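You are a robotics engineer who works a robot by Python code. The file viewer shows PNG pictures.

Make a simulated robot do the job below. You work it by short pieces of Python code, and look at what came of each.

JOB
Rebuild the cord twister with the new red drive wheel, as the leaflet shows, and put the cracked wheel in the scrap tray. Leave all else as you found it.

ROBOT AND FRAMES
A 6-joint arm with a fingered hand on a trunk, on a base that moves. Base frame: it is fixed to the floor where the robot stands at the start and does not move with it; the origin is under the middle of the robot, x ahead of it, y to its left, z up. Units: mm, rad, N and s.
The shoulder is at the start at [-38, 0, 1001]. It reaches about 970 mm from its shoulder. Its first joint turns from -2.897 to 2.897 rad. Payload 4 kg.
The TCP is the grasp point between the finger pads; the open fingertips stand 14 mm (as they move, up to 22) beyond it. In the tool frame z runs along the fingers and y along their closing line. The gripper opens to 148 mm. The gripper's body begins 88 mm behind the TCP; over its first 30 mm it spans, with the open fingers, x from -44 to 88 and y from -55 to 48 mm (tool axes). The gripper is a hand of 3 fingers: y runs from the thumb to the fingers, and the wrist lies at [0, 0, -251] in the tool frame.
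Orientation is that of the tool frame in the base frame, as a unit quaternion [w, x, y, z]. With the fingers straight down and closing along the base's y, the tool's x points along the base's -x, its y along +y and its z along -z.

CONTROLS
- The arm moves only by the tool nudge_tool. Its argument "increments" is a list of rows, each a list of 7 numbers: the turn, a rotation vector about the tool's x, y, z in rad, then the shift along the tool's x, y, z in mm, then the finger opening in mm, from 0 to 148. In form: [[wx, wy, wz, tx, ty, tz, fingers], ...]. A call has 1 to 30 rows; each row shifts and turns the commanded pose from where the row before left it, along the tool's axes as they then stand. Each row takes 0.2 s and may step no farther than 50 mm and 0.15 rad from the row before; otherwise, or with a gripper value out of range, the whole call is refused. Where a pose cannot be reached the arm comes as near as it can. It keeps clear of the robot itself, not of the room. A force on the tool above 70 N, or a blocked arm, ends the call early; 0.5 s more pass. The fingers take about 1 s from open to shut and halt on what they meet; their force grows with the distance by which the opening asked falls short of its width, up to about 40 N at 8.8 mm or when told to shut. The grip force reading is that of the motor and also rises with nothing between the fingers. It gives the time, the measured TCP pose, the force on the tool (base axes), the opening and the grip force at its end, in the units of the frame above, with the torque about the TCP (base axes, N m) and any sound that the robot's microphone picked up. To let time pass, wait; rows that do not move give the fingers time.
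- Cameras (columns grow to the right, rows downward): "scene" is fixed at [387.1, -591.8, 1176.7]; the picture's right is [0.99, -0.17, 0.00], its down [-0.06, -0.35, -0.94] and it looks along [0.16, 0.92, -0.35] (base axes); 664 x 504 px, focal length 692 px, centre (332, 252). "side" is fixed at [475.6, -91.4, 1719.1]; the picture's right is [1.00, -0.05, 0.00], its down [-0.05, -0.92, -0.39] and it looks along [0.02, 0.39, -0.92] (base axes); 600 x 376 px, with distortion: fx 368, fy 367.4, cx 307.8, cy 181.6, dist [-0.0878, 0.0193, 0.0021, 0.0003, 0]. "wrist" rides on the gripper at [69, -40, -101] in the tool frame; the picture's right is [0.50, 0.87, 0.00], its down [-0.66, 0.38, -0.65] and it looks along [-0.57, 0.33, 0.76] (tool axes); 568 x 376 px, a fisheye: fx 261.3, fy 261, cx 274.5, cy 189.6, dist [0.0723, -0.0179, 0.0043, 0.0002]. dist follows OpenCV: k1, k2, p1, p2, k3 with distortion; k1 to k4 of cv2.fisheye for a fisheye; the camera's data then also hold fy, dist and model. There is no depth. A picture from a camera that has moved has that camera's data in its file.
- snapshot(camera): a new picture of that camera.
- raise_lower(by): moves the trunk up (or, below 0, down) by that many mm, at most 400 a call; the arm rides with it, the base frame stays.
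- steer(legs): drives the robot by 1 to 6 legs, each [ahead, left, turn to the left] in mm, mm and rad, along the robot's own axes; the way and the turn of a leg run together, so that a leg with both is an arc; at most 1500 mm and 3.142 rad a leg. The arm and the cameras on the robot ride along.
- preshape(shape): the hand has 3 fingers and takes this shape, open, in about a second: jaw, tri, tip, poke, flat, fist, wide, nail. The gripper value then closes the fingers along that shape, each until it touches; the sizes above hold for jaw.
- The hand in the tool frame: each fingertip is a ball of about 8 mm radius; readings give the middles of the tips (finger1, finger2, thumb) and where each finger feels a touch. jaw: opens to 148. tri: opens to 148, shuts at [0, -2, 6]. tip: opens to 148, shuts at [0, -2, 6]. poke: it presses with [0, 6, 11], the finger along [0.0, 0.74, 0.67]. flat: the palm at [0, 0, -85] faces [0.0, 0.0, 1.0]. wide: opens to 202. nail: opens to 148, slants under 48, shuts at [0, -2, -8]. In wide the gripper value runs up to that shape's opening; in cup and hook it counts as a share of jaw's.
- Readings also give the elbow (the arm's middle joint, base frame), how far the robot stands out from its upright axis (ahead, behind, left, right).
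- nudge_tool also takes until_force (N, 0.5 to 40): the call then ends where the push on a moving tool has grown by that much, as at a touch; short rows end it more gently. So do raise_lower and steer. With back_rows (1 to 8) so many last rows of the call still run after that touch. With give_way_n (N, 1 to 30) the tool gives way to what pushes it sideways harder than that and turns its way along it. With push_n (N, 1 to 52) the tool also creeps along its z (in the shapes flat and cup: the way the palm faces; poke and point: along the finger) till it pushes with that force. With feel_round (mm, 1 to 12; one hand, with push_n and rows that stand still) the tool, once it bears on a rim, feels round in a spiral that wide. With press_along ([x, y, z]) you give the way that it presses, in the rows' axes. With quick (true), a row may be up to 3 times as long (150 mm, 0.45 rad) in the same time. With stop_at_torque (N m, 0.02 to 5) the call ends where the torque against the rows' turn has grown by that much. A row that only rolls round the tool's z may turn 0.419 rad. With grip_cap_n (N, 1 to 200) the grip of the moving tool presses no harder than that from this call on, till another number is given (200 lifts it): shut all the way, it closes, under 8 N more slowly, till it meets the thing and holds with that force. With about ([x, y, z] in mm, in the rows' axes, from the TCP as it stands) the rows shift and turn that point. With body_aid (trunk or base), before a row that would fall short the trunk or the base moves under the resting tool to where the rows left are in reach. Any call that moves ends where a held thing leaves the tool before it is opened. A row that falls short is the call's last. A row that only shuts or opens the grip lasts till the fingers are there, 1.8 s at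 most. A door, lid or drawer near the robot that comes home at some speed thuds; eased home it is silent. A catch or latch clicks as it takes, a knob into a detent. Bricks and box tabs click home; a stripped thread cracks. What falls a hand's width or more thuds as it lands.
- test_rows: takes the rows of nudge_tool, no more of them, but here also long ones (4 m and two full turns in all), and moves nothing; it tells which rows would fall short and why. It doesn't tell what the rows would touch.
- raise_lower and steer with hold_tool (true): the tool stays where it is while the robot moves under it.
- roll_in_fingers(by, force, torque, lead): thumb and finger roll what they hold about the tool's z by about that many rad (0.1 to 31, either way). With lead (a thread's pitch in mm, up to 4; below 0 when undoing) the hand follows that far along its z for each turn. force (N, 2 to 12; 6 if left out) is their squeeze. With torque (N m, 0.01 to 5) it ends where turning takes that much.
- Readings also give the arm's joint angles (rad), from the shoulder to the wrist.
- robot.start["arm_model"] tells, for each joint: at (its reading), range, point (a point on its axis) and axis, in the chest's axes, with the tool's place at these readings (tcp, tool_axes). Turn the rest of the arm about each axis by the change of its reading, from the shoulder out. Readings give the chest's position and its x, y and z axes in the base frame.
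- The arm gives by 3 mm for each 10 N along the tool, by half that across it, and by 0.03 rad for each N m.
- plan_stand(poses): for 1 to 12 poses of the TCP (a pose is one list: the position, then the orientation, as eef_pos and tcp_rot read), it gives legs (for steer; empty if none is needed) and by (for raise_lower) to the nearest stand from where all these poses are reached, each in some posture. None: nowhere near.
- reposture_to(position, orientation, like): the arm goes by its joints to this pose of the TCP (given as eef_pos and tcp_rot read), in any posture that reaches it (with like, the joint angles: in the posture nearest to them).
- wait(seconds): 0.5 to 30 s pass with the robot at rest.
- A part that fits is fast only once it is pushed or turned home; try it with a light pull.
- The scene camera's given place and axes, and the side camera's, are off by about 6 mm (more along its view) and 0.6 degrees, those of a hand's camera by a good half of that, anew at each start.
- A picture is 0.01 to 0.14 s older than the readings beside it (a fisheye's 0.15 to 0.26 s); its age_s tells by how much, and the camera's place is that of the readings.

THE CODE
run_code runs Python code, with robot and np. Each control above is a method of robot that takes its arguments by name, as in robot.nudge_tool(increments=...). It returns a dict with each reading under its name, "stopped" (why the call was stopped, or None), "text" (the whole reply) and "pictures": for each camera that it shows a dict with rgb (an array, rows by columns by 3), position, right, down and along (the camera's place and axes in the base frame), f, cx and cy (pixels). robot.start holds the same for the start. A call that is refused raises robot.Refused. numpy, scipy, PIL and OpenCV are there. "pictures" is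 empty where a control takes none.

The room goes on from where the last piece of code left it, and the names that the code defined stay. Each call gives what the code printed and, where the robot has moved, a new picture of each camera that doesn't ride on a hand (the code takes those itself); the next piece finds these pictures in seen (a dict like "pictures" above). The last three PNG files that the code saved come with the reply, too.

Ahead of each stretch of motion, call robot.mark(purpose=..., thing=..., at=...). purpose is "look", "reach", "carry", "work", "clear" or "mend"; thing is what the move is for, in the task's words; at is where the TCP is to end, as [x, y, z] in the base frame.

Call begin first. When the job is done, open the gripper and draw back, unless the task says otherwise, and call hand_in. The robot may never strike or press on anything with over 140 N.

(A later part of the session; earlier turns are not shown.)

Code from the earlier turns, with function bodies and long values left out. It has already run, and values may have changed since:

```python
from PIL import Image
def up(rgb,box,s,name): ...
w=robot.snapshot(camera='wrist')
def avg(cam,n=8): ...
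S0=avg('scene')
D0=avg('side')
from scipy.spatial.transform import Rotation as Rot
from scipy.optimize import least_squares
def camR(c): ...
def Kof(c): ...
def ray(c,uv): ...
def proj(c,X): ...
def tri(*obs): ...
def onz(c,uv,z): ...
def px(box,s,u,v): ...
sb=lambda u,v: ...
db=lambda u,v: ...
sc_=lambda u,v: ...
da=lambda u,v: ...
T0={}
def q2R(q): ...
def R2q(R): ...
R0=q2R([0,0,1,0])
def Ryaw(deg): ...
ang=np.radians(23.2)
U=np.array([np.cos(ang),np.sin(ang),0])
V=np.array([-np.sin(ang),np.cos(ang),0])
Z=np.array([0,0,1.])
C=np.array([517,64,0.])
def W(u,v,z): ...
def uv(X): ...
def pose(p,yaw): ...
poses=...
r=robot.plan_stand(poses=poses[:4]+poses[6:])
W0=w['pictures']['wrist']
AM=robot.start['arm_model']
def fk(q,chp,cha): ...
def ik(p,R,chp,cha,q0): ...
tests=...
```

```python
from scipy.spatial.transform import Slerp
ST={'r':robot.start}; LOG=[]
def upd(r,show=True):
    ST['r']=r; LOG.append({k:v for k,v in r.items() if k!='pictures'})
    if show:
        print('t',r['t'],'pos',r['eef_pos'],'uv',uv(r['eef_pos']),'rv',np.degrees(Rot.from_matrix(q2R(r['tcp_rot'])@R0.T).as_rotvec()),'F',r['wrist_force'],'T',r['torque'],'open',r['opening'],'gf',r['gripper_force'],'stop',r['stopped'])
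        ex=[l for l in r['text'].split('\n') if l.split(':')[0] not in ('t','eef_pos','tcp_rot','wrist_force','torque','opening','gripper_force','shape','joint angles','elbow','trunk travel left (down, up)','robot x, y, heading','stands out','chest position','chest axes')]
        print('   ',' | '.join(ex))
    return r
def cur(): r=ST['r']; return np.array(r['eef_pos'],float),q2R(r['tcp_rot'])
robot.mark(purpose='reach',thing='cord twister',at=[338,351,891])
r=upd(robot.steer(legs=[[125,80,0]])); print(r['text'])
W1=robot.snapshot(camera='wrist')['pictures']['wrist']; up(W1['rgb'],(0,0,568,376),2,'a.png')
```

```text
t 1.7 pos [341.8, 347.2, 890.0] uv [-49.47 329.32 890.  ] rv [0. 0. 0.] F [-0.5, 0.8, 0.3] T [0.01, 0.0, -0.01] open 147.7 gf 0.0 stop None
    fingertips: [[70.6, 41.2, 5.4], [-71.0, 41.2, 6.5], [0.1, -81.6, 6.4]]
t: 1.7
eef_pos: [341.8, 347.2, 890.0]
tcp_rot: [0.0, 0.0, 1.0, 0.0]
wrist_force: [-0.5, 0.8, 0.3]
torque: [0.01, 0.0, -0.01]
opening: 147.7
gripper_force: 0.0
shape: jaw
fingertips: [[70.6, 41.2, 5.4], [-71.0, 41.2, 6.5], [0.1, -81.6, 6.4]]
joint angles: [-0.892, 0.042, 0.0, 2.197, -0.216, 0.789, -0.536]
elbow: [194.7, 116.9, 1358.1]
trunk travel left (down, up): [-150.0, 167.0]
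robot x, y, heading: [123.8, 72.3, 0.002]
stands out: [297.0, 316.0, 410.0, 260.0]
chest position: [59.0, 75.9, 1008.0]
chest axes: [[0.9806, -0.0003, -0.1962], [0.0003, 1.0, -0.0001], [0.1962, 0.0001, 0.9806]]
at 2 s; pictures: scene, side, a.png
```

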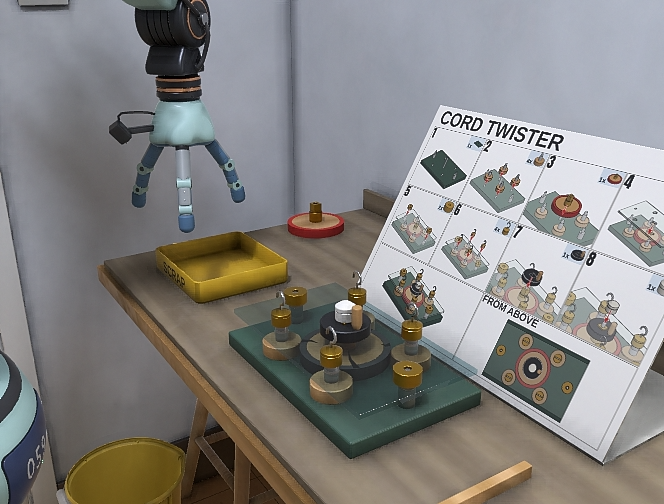

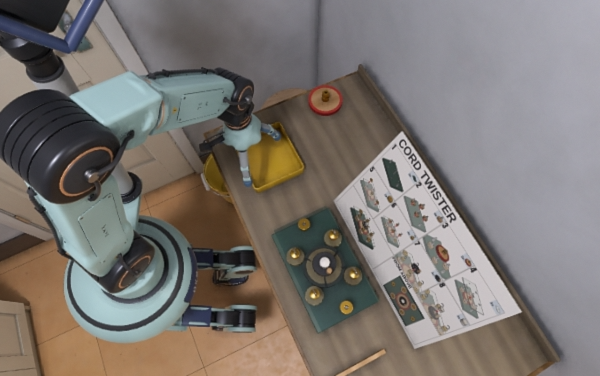

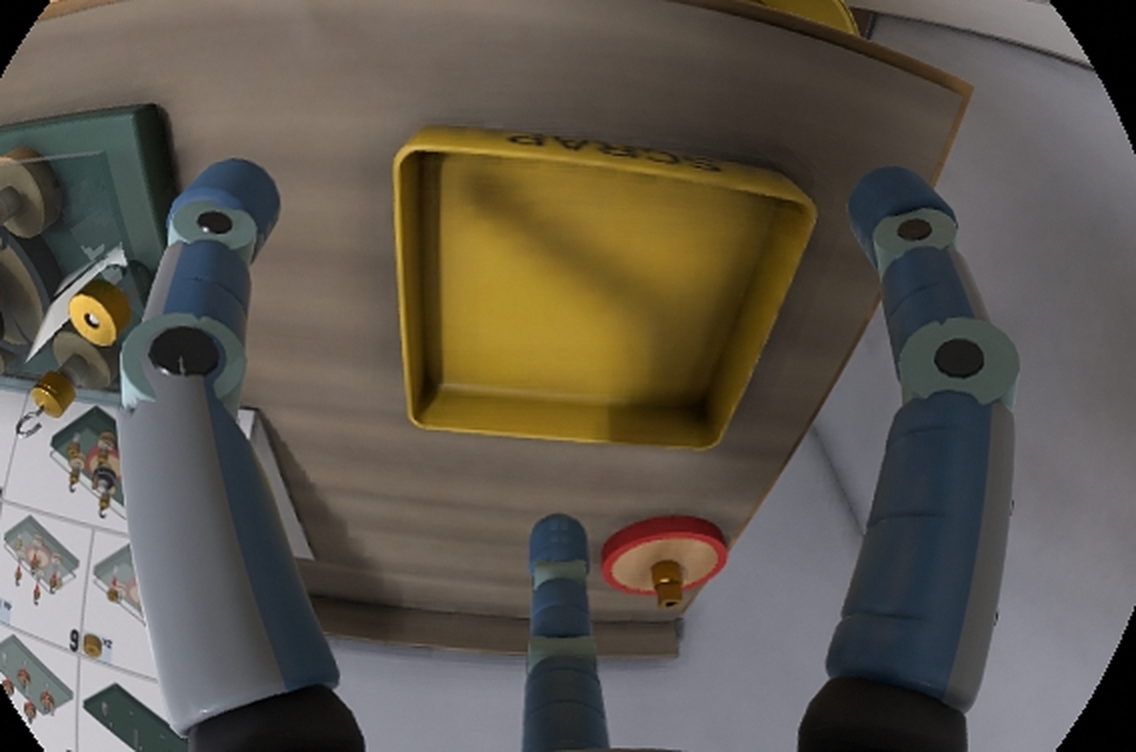

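```python
CMD={'f':148.0}
def mkrows(wps,R1=None,f1=None,vmax=35,rad=40,p0=None,R0_=None,nmin=2,fwin=(0,1),rwin=(0,1),wmax=0.12):
    p,R=cur()
    if p0 is not None: p=np.array(p0,float)
    if R0_ is not None: R=R0_
    if R1 is None: R1=R
    f0=CMD['f']; f1=f0 if f1 is None else f1
    P=[p]+[np.array(x,float) for x in wps]
    pts=[P[0]]
    for i in range(1,len(P)-1):
        a,b,c=P[i-1],P[i],P[i+1]; la=np.linalg.norm(b-a); lc=np.linalg.norm(c-b)
        rr=rad[i-1] if isinstance(rad,(list,tuple)) else rad
        ra=min(rr,la*(0.5 if i>1 else 0.95)); rc=min(rr,lc*(0.5 if i<len(P)-2 else 0.95))
        s=b+(a-b)/max(la,1e-6)*ra; e=b+(c-b)/max(lc,1e-6)*rc
        for t in np.linspace(0,1,15): pts.append((1-t)**2*s+2*t*(1-t)*b+t*t*e)
    pts.append(P[-1]); pts=np.array(pts)
    s=np.r_[0,np.cumsum(np.linalg.norm(np.diff(pts,axis=0),axis=1)+1e-9)]; L=s[-1]
    rv=Rot.from_matrix(R.T@R1).as_rotvec(); A=np.linalg.norm(rv)
    def sm(x,win): x=np.clip((x-win[0])/(win[1]-win[0]),0,1); return x
    for n in range(nmin,31):
        k=np.arange(n)+0.5; wgt=np.minimum(1,np.minimum(k,n-k)/2.0+0.1); x=np.cumsum(wgt)/wgt.sum()
        xr=sm(x,rwin)
        if np.diff(np.r_[0,x]).max()*L<=vmax and np.diff(np.r_[0,xr]).max()*A<=wmax: break
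    rows=[];pp=p;RR=R
    for xi,xri in zip(x,xr):
        pn=np.array([np.interp(xi*L,s,pts[:,j]) for j in range(3)]); Rn=R@Rot.from_rotvec(rv*xri).as_matrix()
        rows.append([*map(float,Rot.from_matrix(RR.T@Rn).as_rotvec()),*map(float,RR.T@(pn-pp)),float(f0+(f1-f0)*sm(xi,fwin))]); pp=pn;RR=Rn
    return rows,f1
def go(wps,R1=None,f1=None,kw={},show=True,**k):
    rows,f=mkrows(wps,R1,f1,**k)
    r=robot.nudge_tool(increments=rows,**kw); CMD['f']=f
    upd(r,show)
    if show: print('    err',np.array(r['eef_pos'])-np.array(wps[-1]),'rows',len(rows))
    return r
WP=[]
def wsnap(name=None,s=2,n=3,box=(0,0,568,376)):
    ims=[robot.snapshot(camera='wrist')['pictures']['wrist'] for i in range(n+1)][1:]
    d=dict(ims[-1]); d['rgb']=np.mean([i['rgb'].astype(float) for i in ims],0).round().astype(np.uint8)
    d['tcp']=cur(); d['tips']=ST['r']['fingertips']; WP.append(d)
    if name: up(d['rgb'],box,s,name)
    return d
W0['tcp']=(np.array(robot.start['eef_pos']),R0); W1['tcp']=cur(); WP+= [W0,W1]
S1=avg('scene',4); D1=avg('side',4); TC1=cur()
tgt=W(-25,130,945)
robot.mark(purpose='reach',thing='white cap',at=W(0,0,860).tolist())
go([tgt],Ryaw(-22),100)
W2=wsnap('a.png',2.4); S2=avg('scene',4); D2=avg('side',4); TC2=cur(); FT2=ST['r']['fingertips']
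```

```text
scene 0.6468984240546339
side 0.6020440544434659
t 3.7 pos [441.0, 172.2, 945.3] uv [-27.23 129.39 945.3 ] rv [  0.35  -0.12 -22.15] F [0.3, 0.6, 0.8] T [0.01, 0.01, 0.01] open 97.6 gf 0.1 stop None
    fingertips: [[49.0, 28.1, 6.1], [-49.3, 27.6, 6.2], [0.3, -57.8, 5.0]] | joints allow a turn about the tool's z of: [3.84, -2.094]
    err [-1.81 -1.44  0.3 ] rows 8
scene 0.6475361125649706
side 0.6035457440272286
at 4 s; pictures: scene, side, a.png
```

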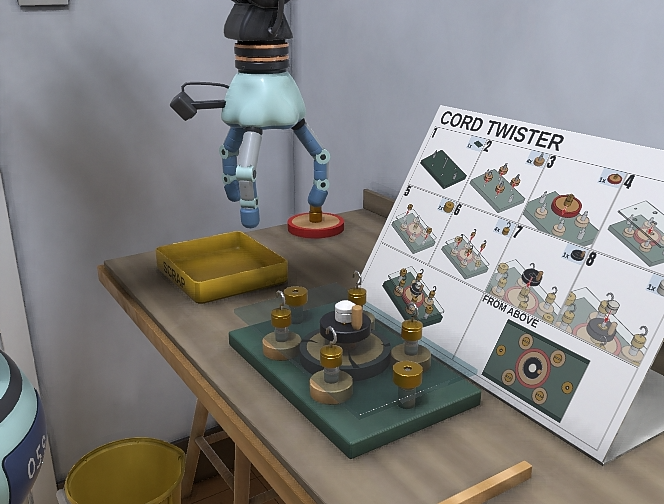

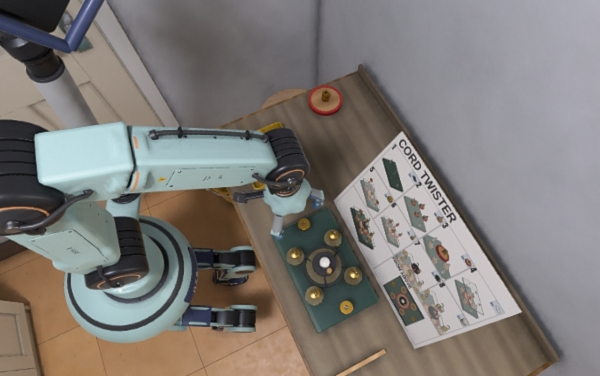

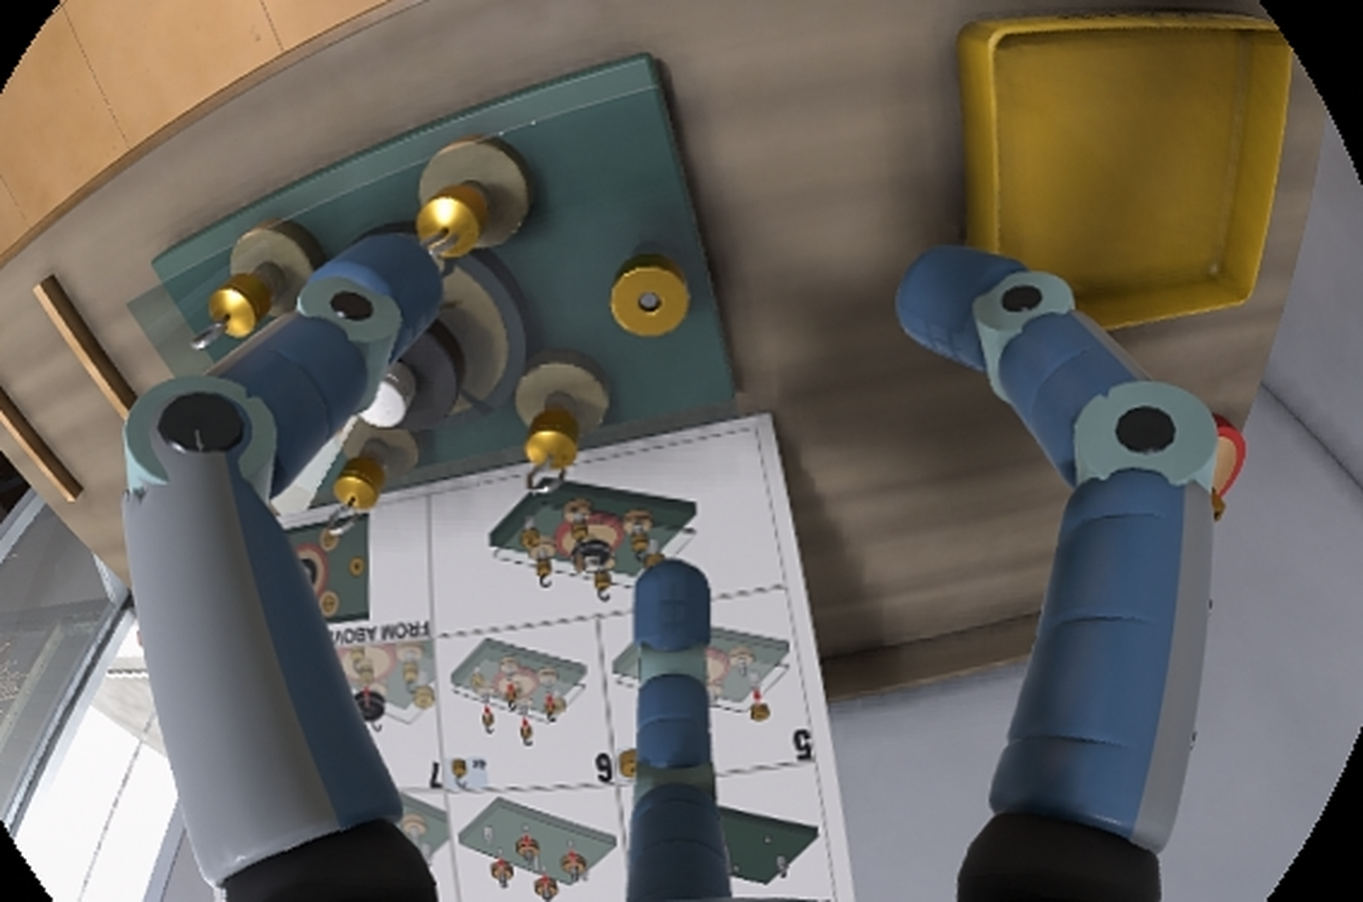

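```python
go([W(0,0,918)],Ryaw(-37),46)
W3=wsnap('a.png',2.4); S3=avg('scene',4); D3=avg('side',4); TC3=cur(); FT3=ST['r']['fingertips']
up(S3['rgb'],(230,130,480,440),4,'b.png')
```

```text
t 5.4 pos [518.0, 63.7, 918.7] uv [  0.8   -0.67 918.7 ] rv [  0.     0.35 -37.09] F [-0.5, -0.1, -0.3] T [-0.01, -0.02, 0.01] open 42.1 gf 0.0 stop None
    fingertips: [[15.7, 9.6, 2.3], [-16.9, 9.4, 1.7], [-0.2, -23.4, 1.7]] | joints allow a turn about the tool's z of: [3.84, -1.92]
    err [ 1.  -0.3  0.7] rows 6
scene 0.6480992506808374
side 0.6023174534973336
at 5 s; pictures: scene, side, a.png, b.png
```

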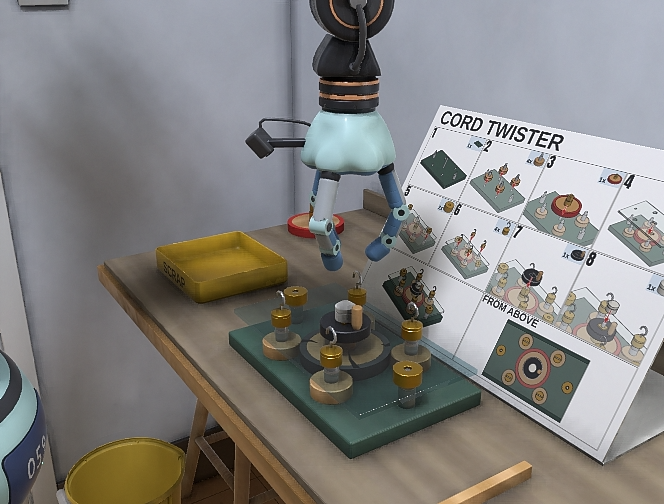

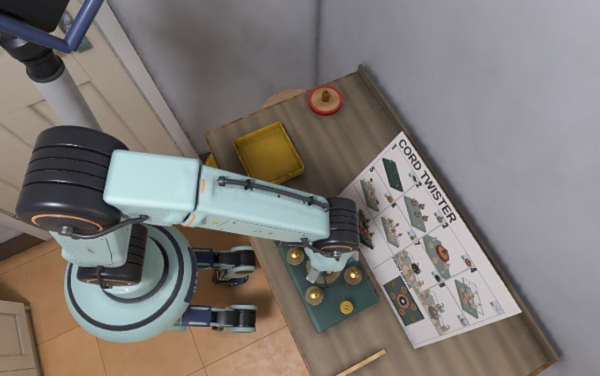

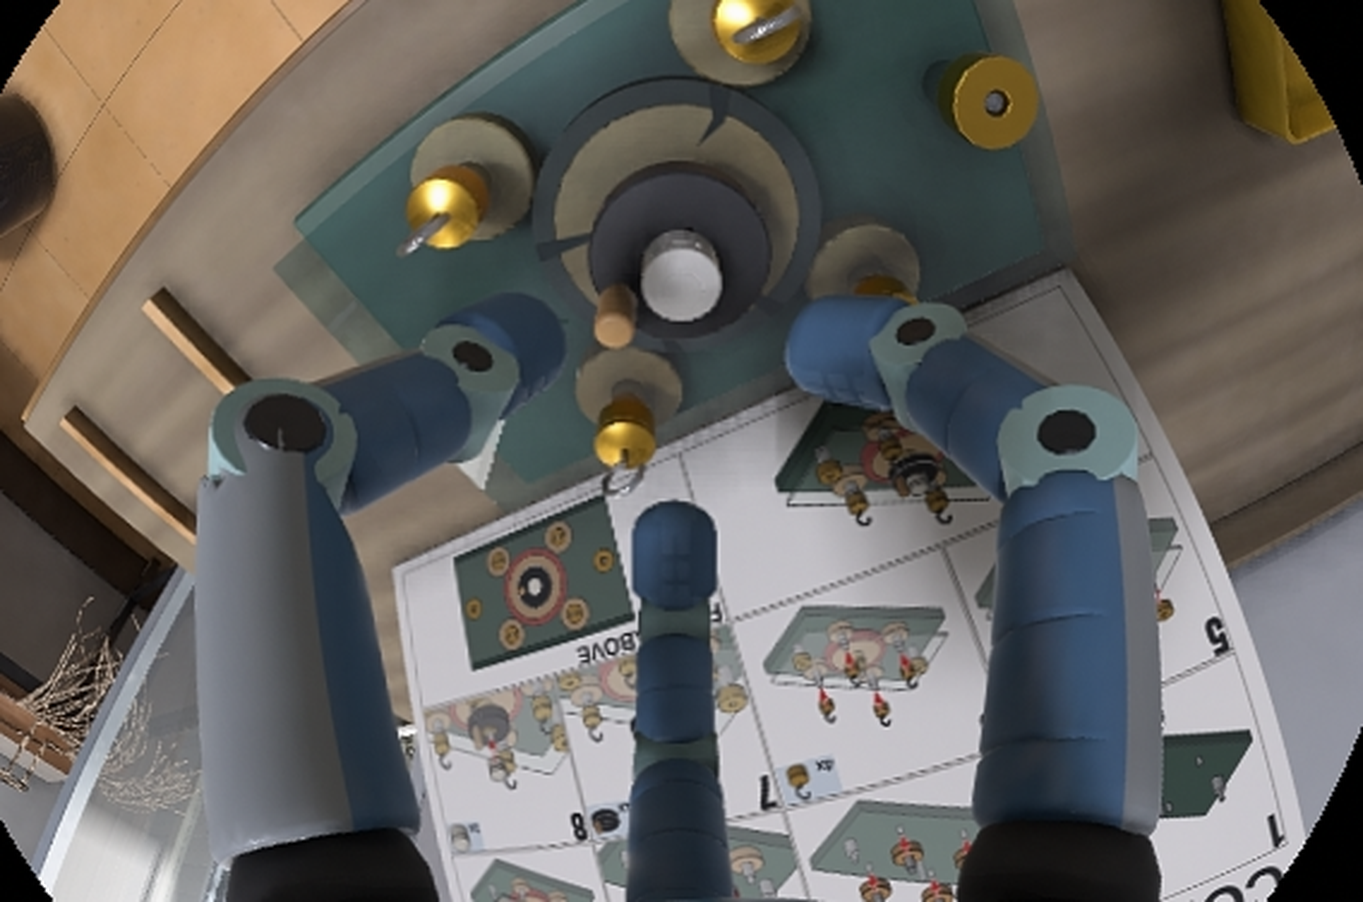

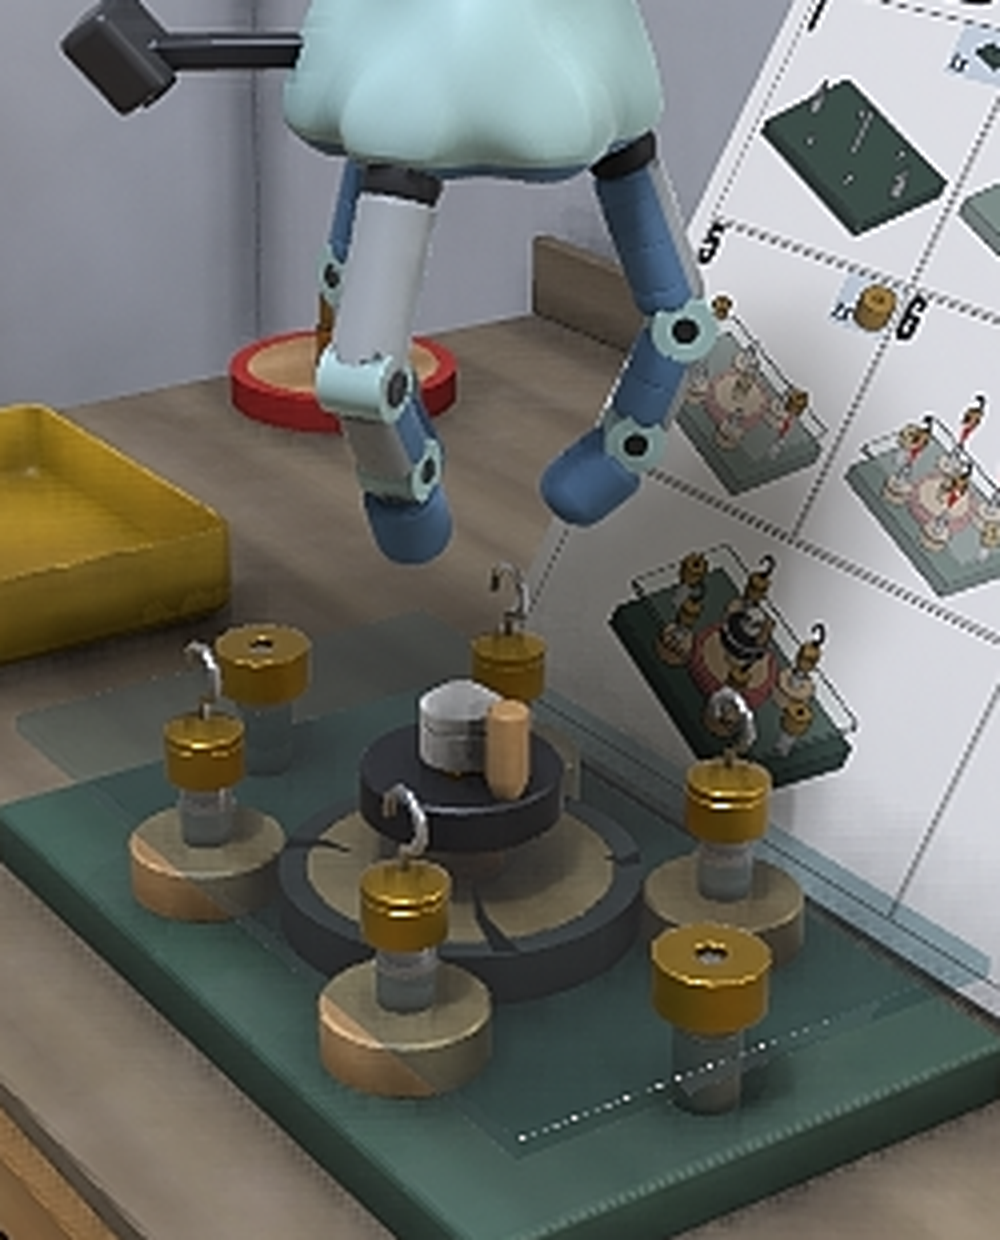

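```python
from PIL import ImageDraw
def overlay(c,curves,box,s,name,col=(255,0,0)):
    im=Image.fromarray(c['rgb']).crop(box); im=im.resize((int(im.width*s),int(im.height*s)),Image.BICUBIC); d=ImageDraw.Draw(im)
    for cv in curves:
        cc=col
        if isinstance(cv,tuple): cv,cc=cv
        P=(proj(c,cv)+0.5-np.array(box[:2]))*s
        for x,y in P: d.ellipse((x-1,y-1,x+1,y+1),fill=cc)
    if name: im.save(name)
    return im
def circ(c,r,n=48,ax=None):
    t=np.linspace(0,2*np.pi,n,endpoint=False)
    a,b=(np.array([1,0,0.]),np.array([0,1,0.]))
    if ax is not None:
        ax=ax/np.linalg.norm(ax); a=np.cross(ax,[0.3,0.2,0.9]); a/=np.linalg.norm(a); b=np.cross(ax,a)
    return np.array(c)+r*(np.outer(np.cos(t),a)+np.outer(np.sin(t),b))
def tipsW(tc,ft): return [tc[0]+tc[1]@np.array(t) for t in ft]
def tipc(c,tc,ft): return [circ(X,8,32,X-c['position']) for X in tipsW(tc,ft)]
a=overlay(W3,tipc(W3,TC3,FT3),(150,80,420,290),4,None); b=overlay(W2,tipc(W2,TC2,FT2),(100,70,470,290),3,None)
im=Image.new('RGB',(1110,1500)); im.paste(a,(0,0)); im.paste(b,(0,840)); im.save('a.png')
overlay(S3,tipc(S3,TC3,FT3),(290,160,430,300),6,'b.png')
print(ST['r']['text'])
```

```text
t: 5.4
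eef_pos: [518.0, 63.7, 918.7]
tcp_rot: [-0.003, 0.318, 0.948, 0.0]
wrist_force: [-0.5, -0.1, -0.3]
torque: [-0.01, -0.02, 0.01]
opening: 42.1
gripper_force: 0.0
shape: jaw
fingertips: [[15.7, 9.6, 2.3], [-16.9, 9.4, 1.7], [-0.2, -23.4, 1.7]]
joint angles: [0.031, 0.066, 0.0, 1.972, 0.009, 0.913, -0.96]
elbow: [221.0, 73.2, 1354.2]
joints allow a turn about the tool's z of: [3.84, -1.92]
trunk travel left (down, up): [-150.0, 167.0]
robot x, y, heading: [124.3, 72.6, 0.002]
stands out: [456.0, 316.0, 410.0, 260.0]
chest position: [59.2, 76.0, 1008.0]
chest axes: [[0.9806, -0.0002, -0.196], [0.0002, 1.0, 0.0], [0.196, 0.0, 0.9806]]
at 5 s; pictures: a.png, b.png
```

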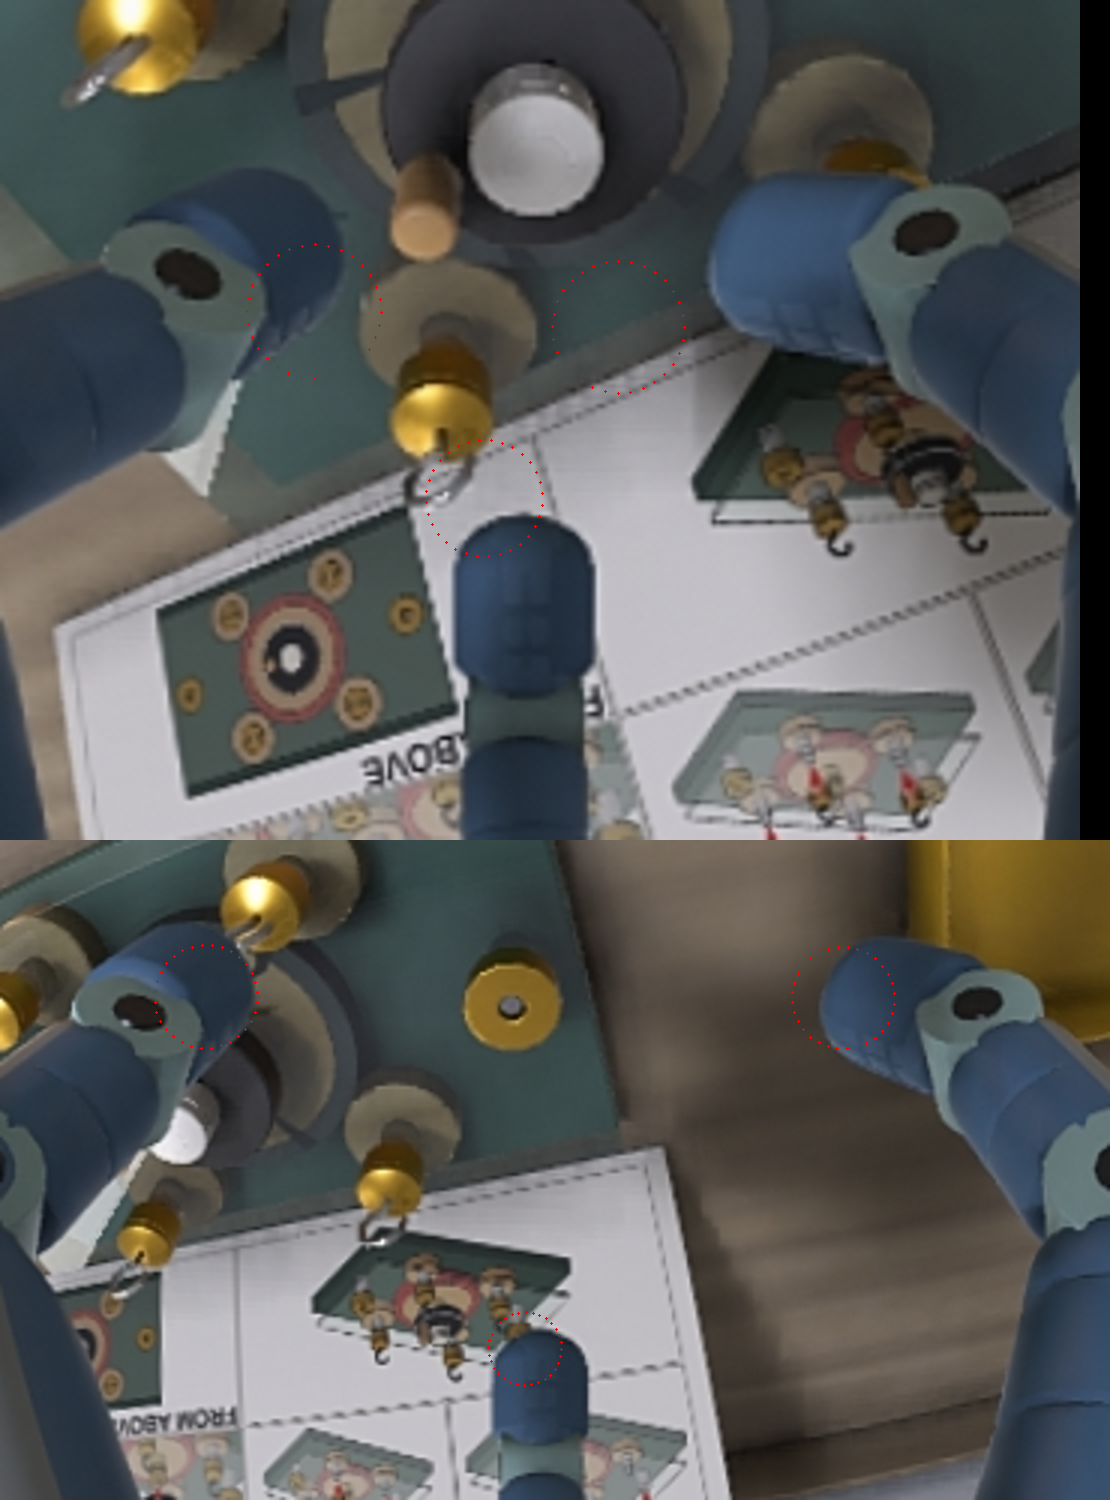

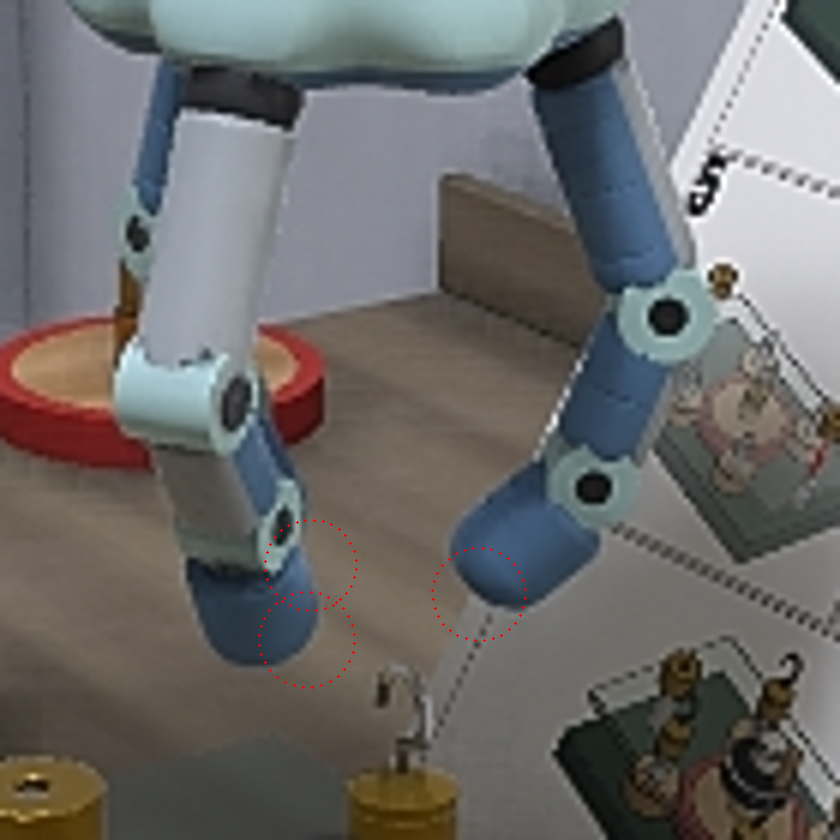

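```python
r=upd(robot.wait(seconds=0.5)); print(r['text'])
FT3b=r['fingertips']
a=overlay(W3,tipc(W3,cur(),FT3b),(150,80,420,290),4,'a.png')
```

```text
t 5.9 pos [518.0, 64.0, 918.8] uv [  0.92  -0.39 918.8 ] rv [ -0.12   0.23 -37.09] F [-0.3, -0.1, -0.3] T [0.0, -0.04, 0.0] open 46.5 gf 0.1 stop None
    mean force: [-0.09, -0.34, -0.2] | fingertips: [[25.6, 15.1, 6.0], [-27.3, 14.0, 5.7], [-0.3, -31.1, 5.5]]
t: 5.9
eef_pos: [518.0, 64.0, 918.8]
tcp_rot: [-0.002, 0.318, 0.948, -0.001]
wrist_force: [-0.3, -0.1, -0.3]
mean force: [-0.09, -0.34, -0.2]
torque: [0.0, -0.04, 0.0]
opening: 46.5
gripper_force: 0.1
shape: jaw
fingertips: [[25.6, 15.1, 6.0], [-27.3, 14.0, 5.7], [-0.3, -31.1, 5.5]]
joint angles: [0.03, 0.065, 0.0, 1.972, 0.007, 0.913, -0.958]
elbow: [219.5, 71.5, 1353.2]
trunk travel left (down, up): [-150.0, 167.0]
robot x, y, heading: [124.3, 72.6, 0.002]
stands out: [460.0, 316.0, 410.0, 260.0]
chest position: [59.3, 76.0, 1008.0]
chest axes: [[0.9806, -0.0002, -0.196], [0.0002, 1.0, 0.0], [0.196, 0.0, 0.9806]]
at 6 s; pictures: scene, side, a.png
```

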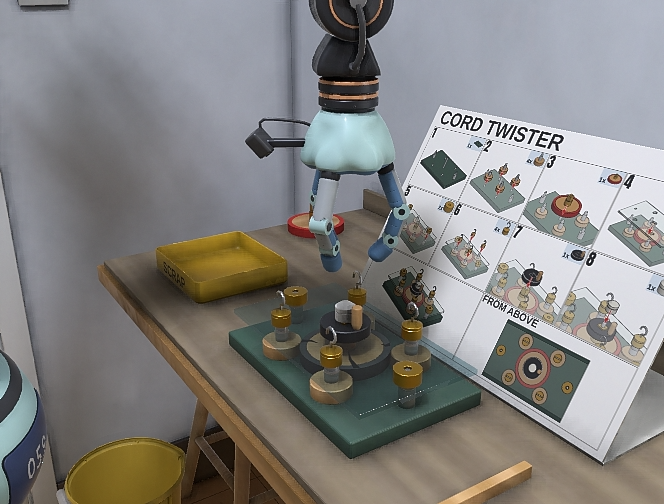

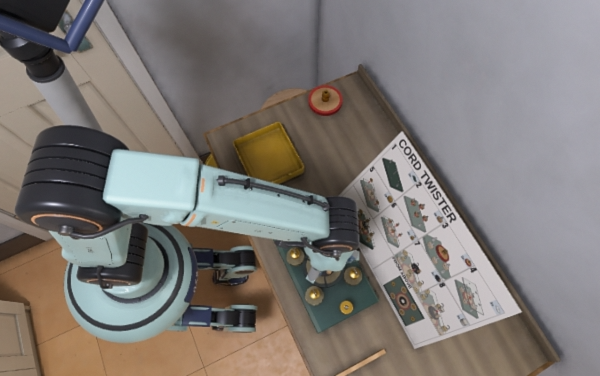

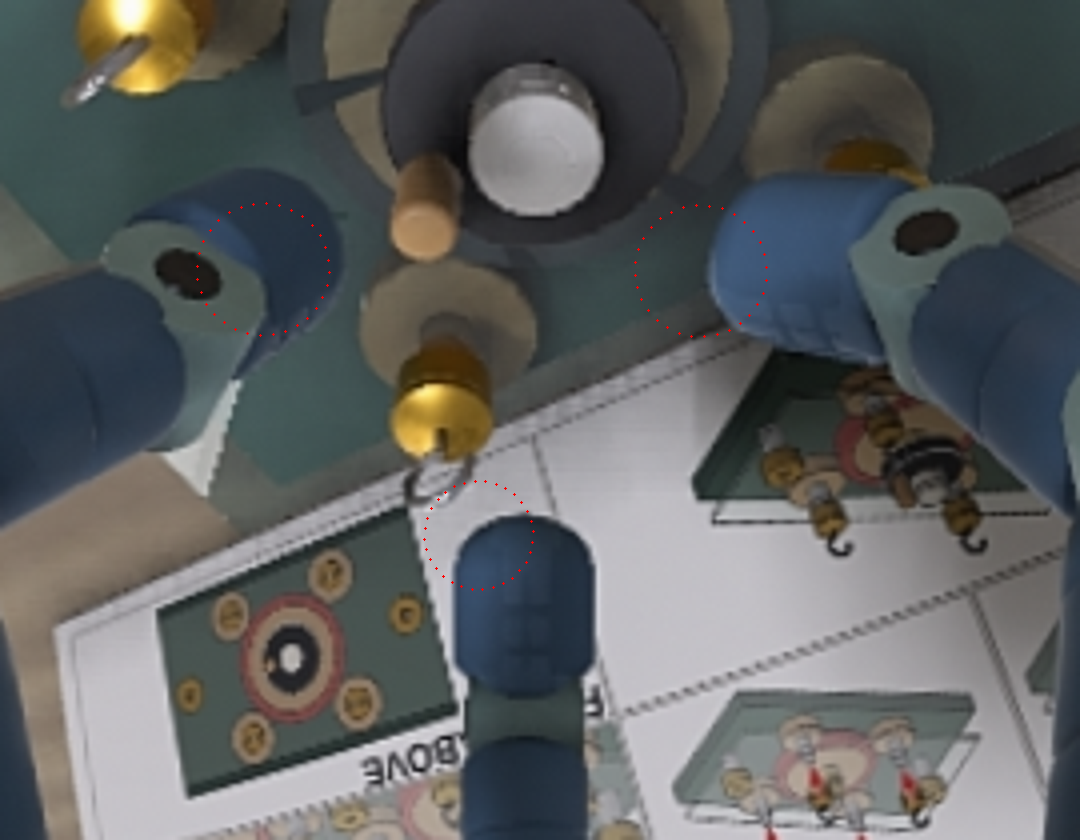

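```python
W3old=W3
W3=wsnap(None); S3=avg('scene',4); D3=avg('side',4); TC3=cur(); FT3=ST['r']['fingertips']
print({a:b for a,b in W3.items() if a not in('rgb',)})
overlay(W3,tipc(W3,TC3,FT3),(150,80,420,290),4,'a.png')
overlay(S3,tipc(S3,TC3,FT3),(290,160,430,300),6,'b.png')
for c in (W0,W1,W2,W3old,W3):
    p,R=c['tcp']; print(R.T@(c['position']-p), (camR(c)@R).round(3).tolist())
```

```text
scene 0.6471590195285967
side 0.6041819270724499
{'position': array([ 438.8,   75.3, 1021. ]), 'right': array([0.12, 0.99, 0.  ]), 'down': array([ 0.75, -0.09,  0.65]), 'along': array([ 0.64, -0.08, -0.76]), 'f': 261.3, 'cx': 274.5, 'cy': 189.6, 'fy': 261.0, 'dist': array([ 0.07, -0.02,  0.  ,  0.  ]), 'model': 'fisheye', 'age_s': 0.21, 'tcp': (array([518. ,  64. , 918.8]), array([[-0.8,  0.6, -0. ],
       [ 0.6,  0.8, -0. ],
       [ 0. , -0. , -1. ]])), 'tips': [[25.6, 15.1, 6.0], [-27.3, 14.0, 5.7], [-0.3, -31.1, 5.5]]}
[  67.6  -39.5 -102.5] [[0.501, 0.866, 0.001], [-0.655, 0.38, -0.653], [-0.565, 0.327, 0.758]]
[  69.1  -40.  -102.3] [[0.499, 0.867, -0.001], [-0.656, 0.376, -0.655], [-0.567, 0.328, 0.756]]
[  68.53  -40.36 -101.31] [[0.5, 0.866, 0.001], [-0.655, 0.378, -0.654], [-0.567, 0.326, 0.757]]
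[  70.49  -38.88 -101.83] [[0.501, 0.865, -0.001], [-0.656, 0.379, -0.653], [-0.565, 0.328, 0.757]]
[  70.32  -39.07 -101.86] [[0.502, 0.865, -0.002], [-0.656, 0.379, -0.653], [-0.564, 0.329, 0.758]]
at 6 s; pictures: a.png, b.png
```

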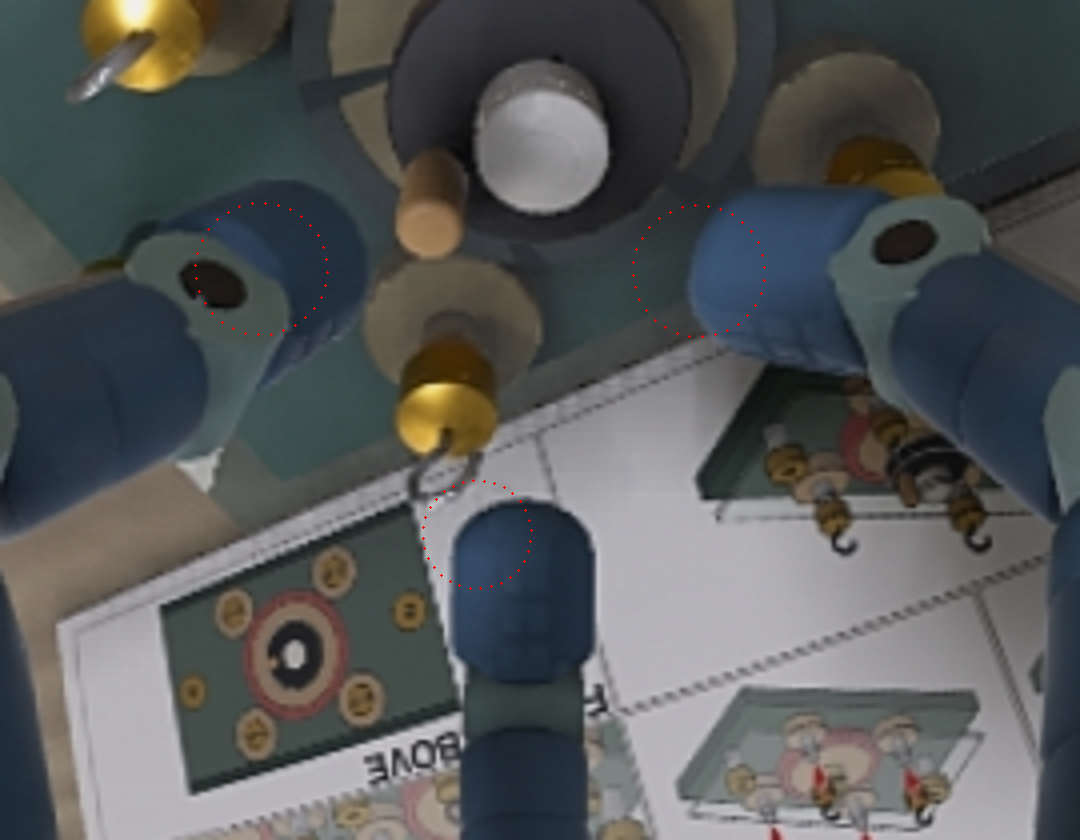

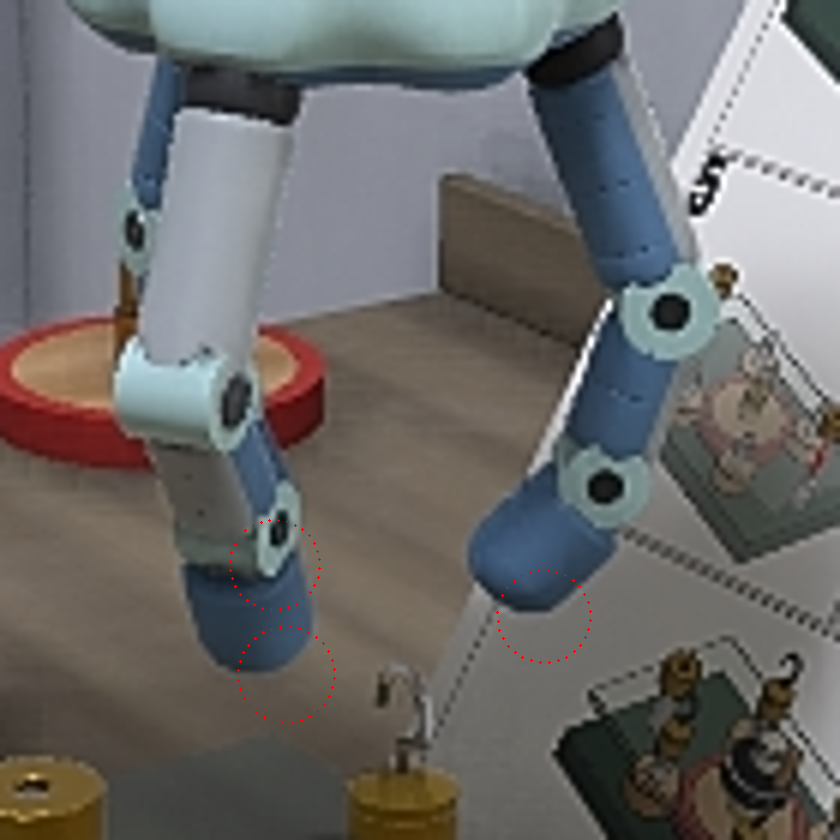

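```python
def zoom(c,box,s,step=10):
    im=Image.fromarray(c['rgb']).crop(box); im=im.resize((int(im.width*s),int(im.height*s)),Image.BICUBIC); return im
zoom(W3,(110,0,460,250),4).save('a.png')
zoom(W2,(0,0,350,250),4).save('b.png')
zoom(S0,(250,260,450,420),7).save('c.png')
```

```text
at 6 s; pictures: a.png, b.png, c.png
```

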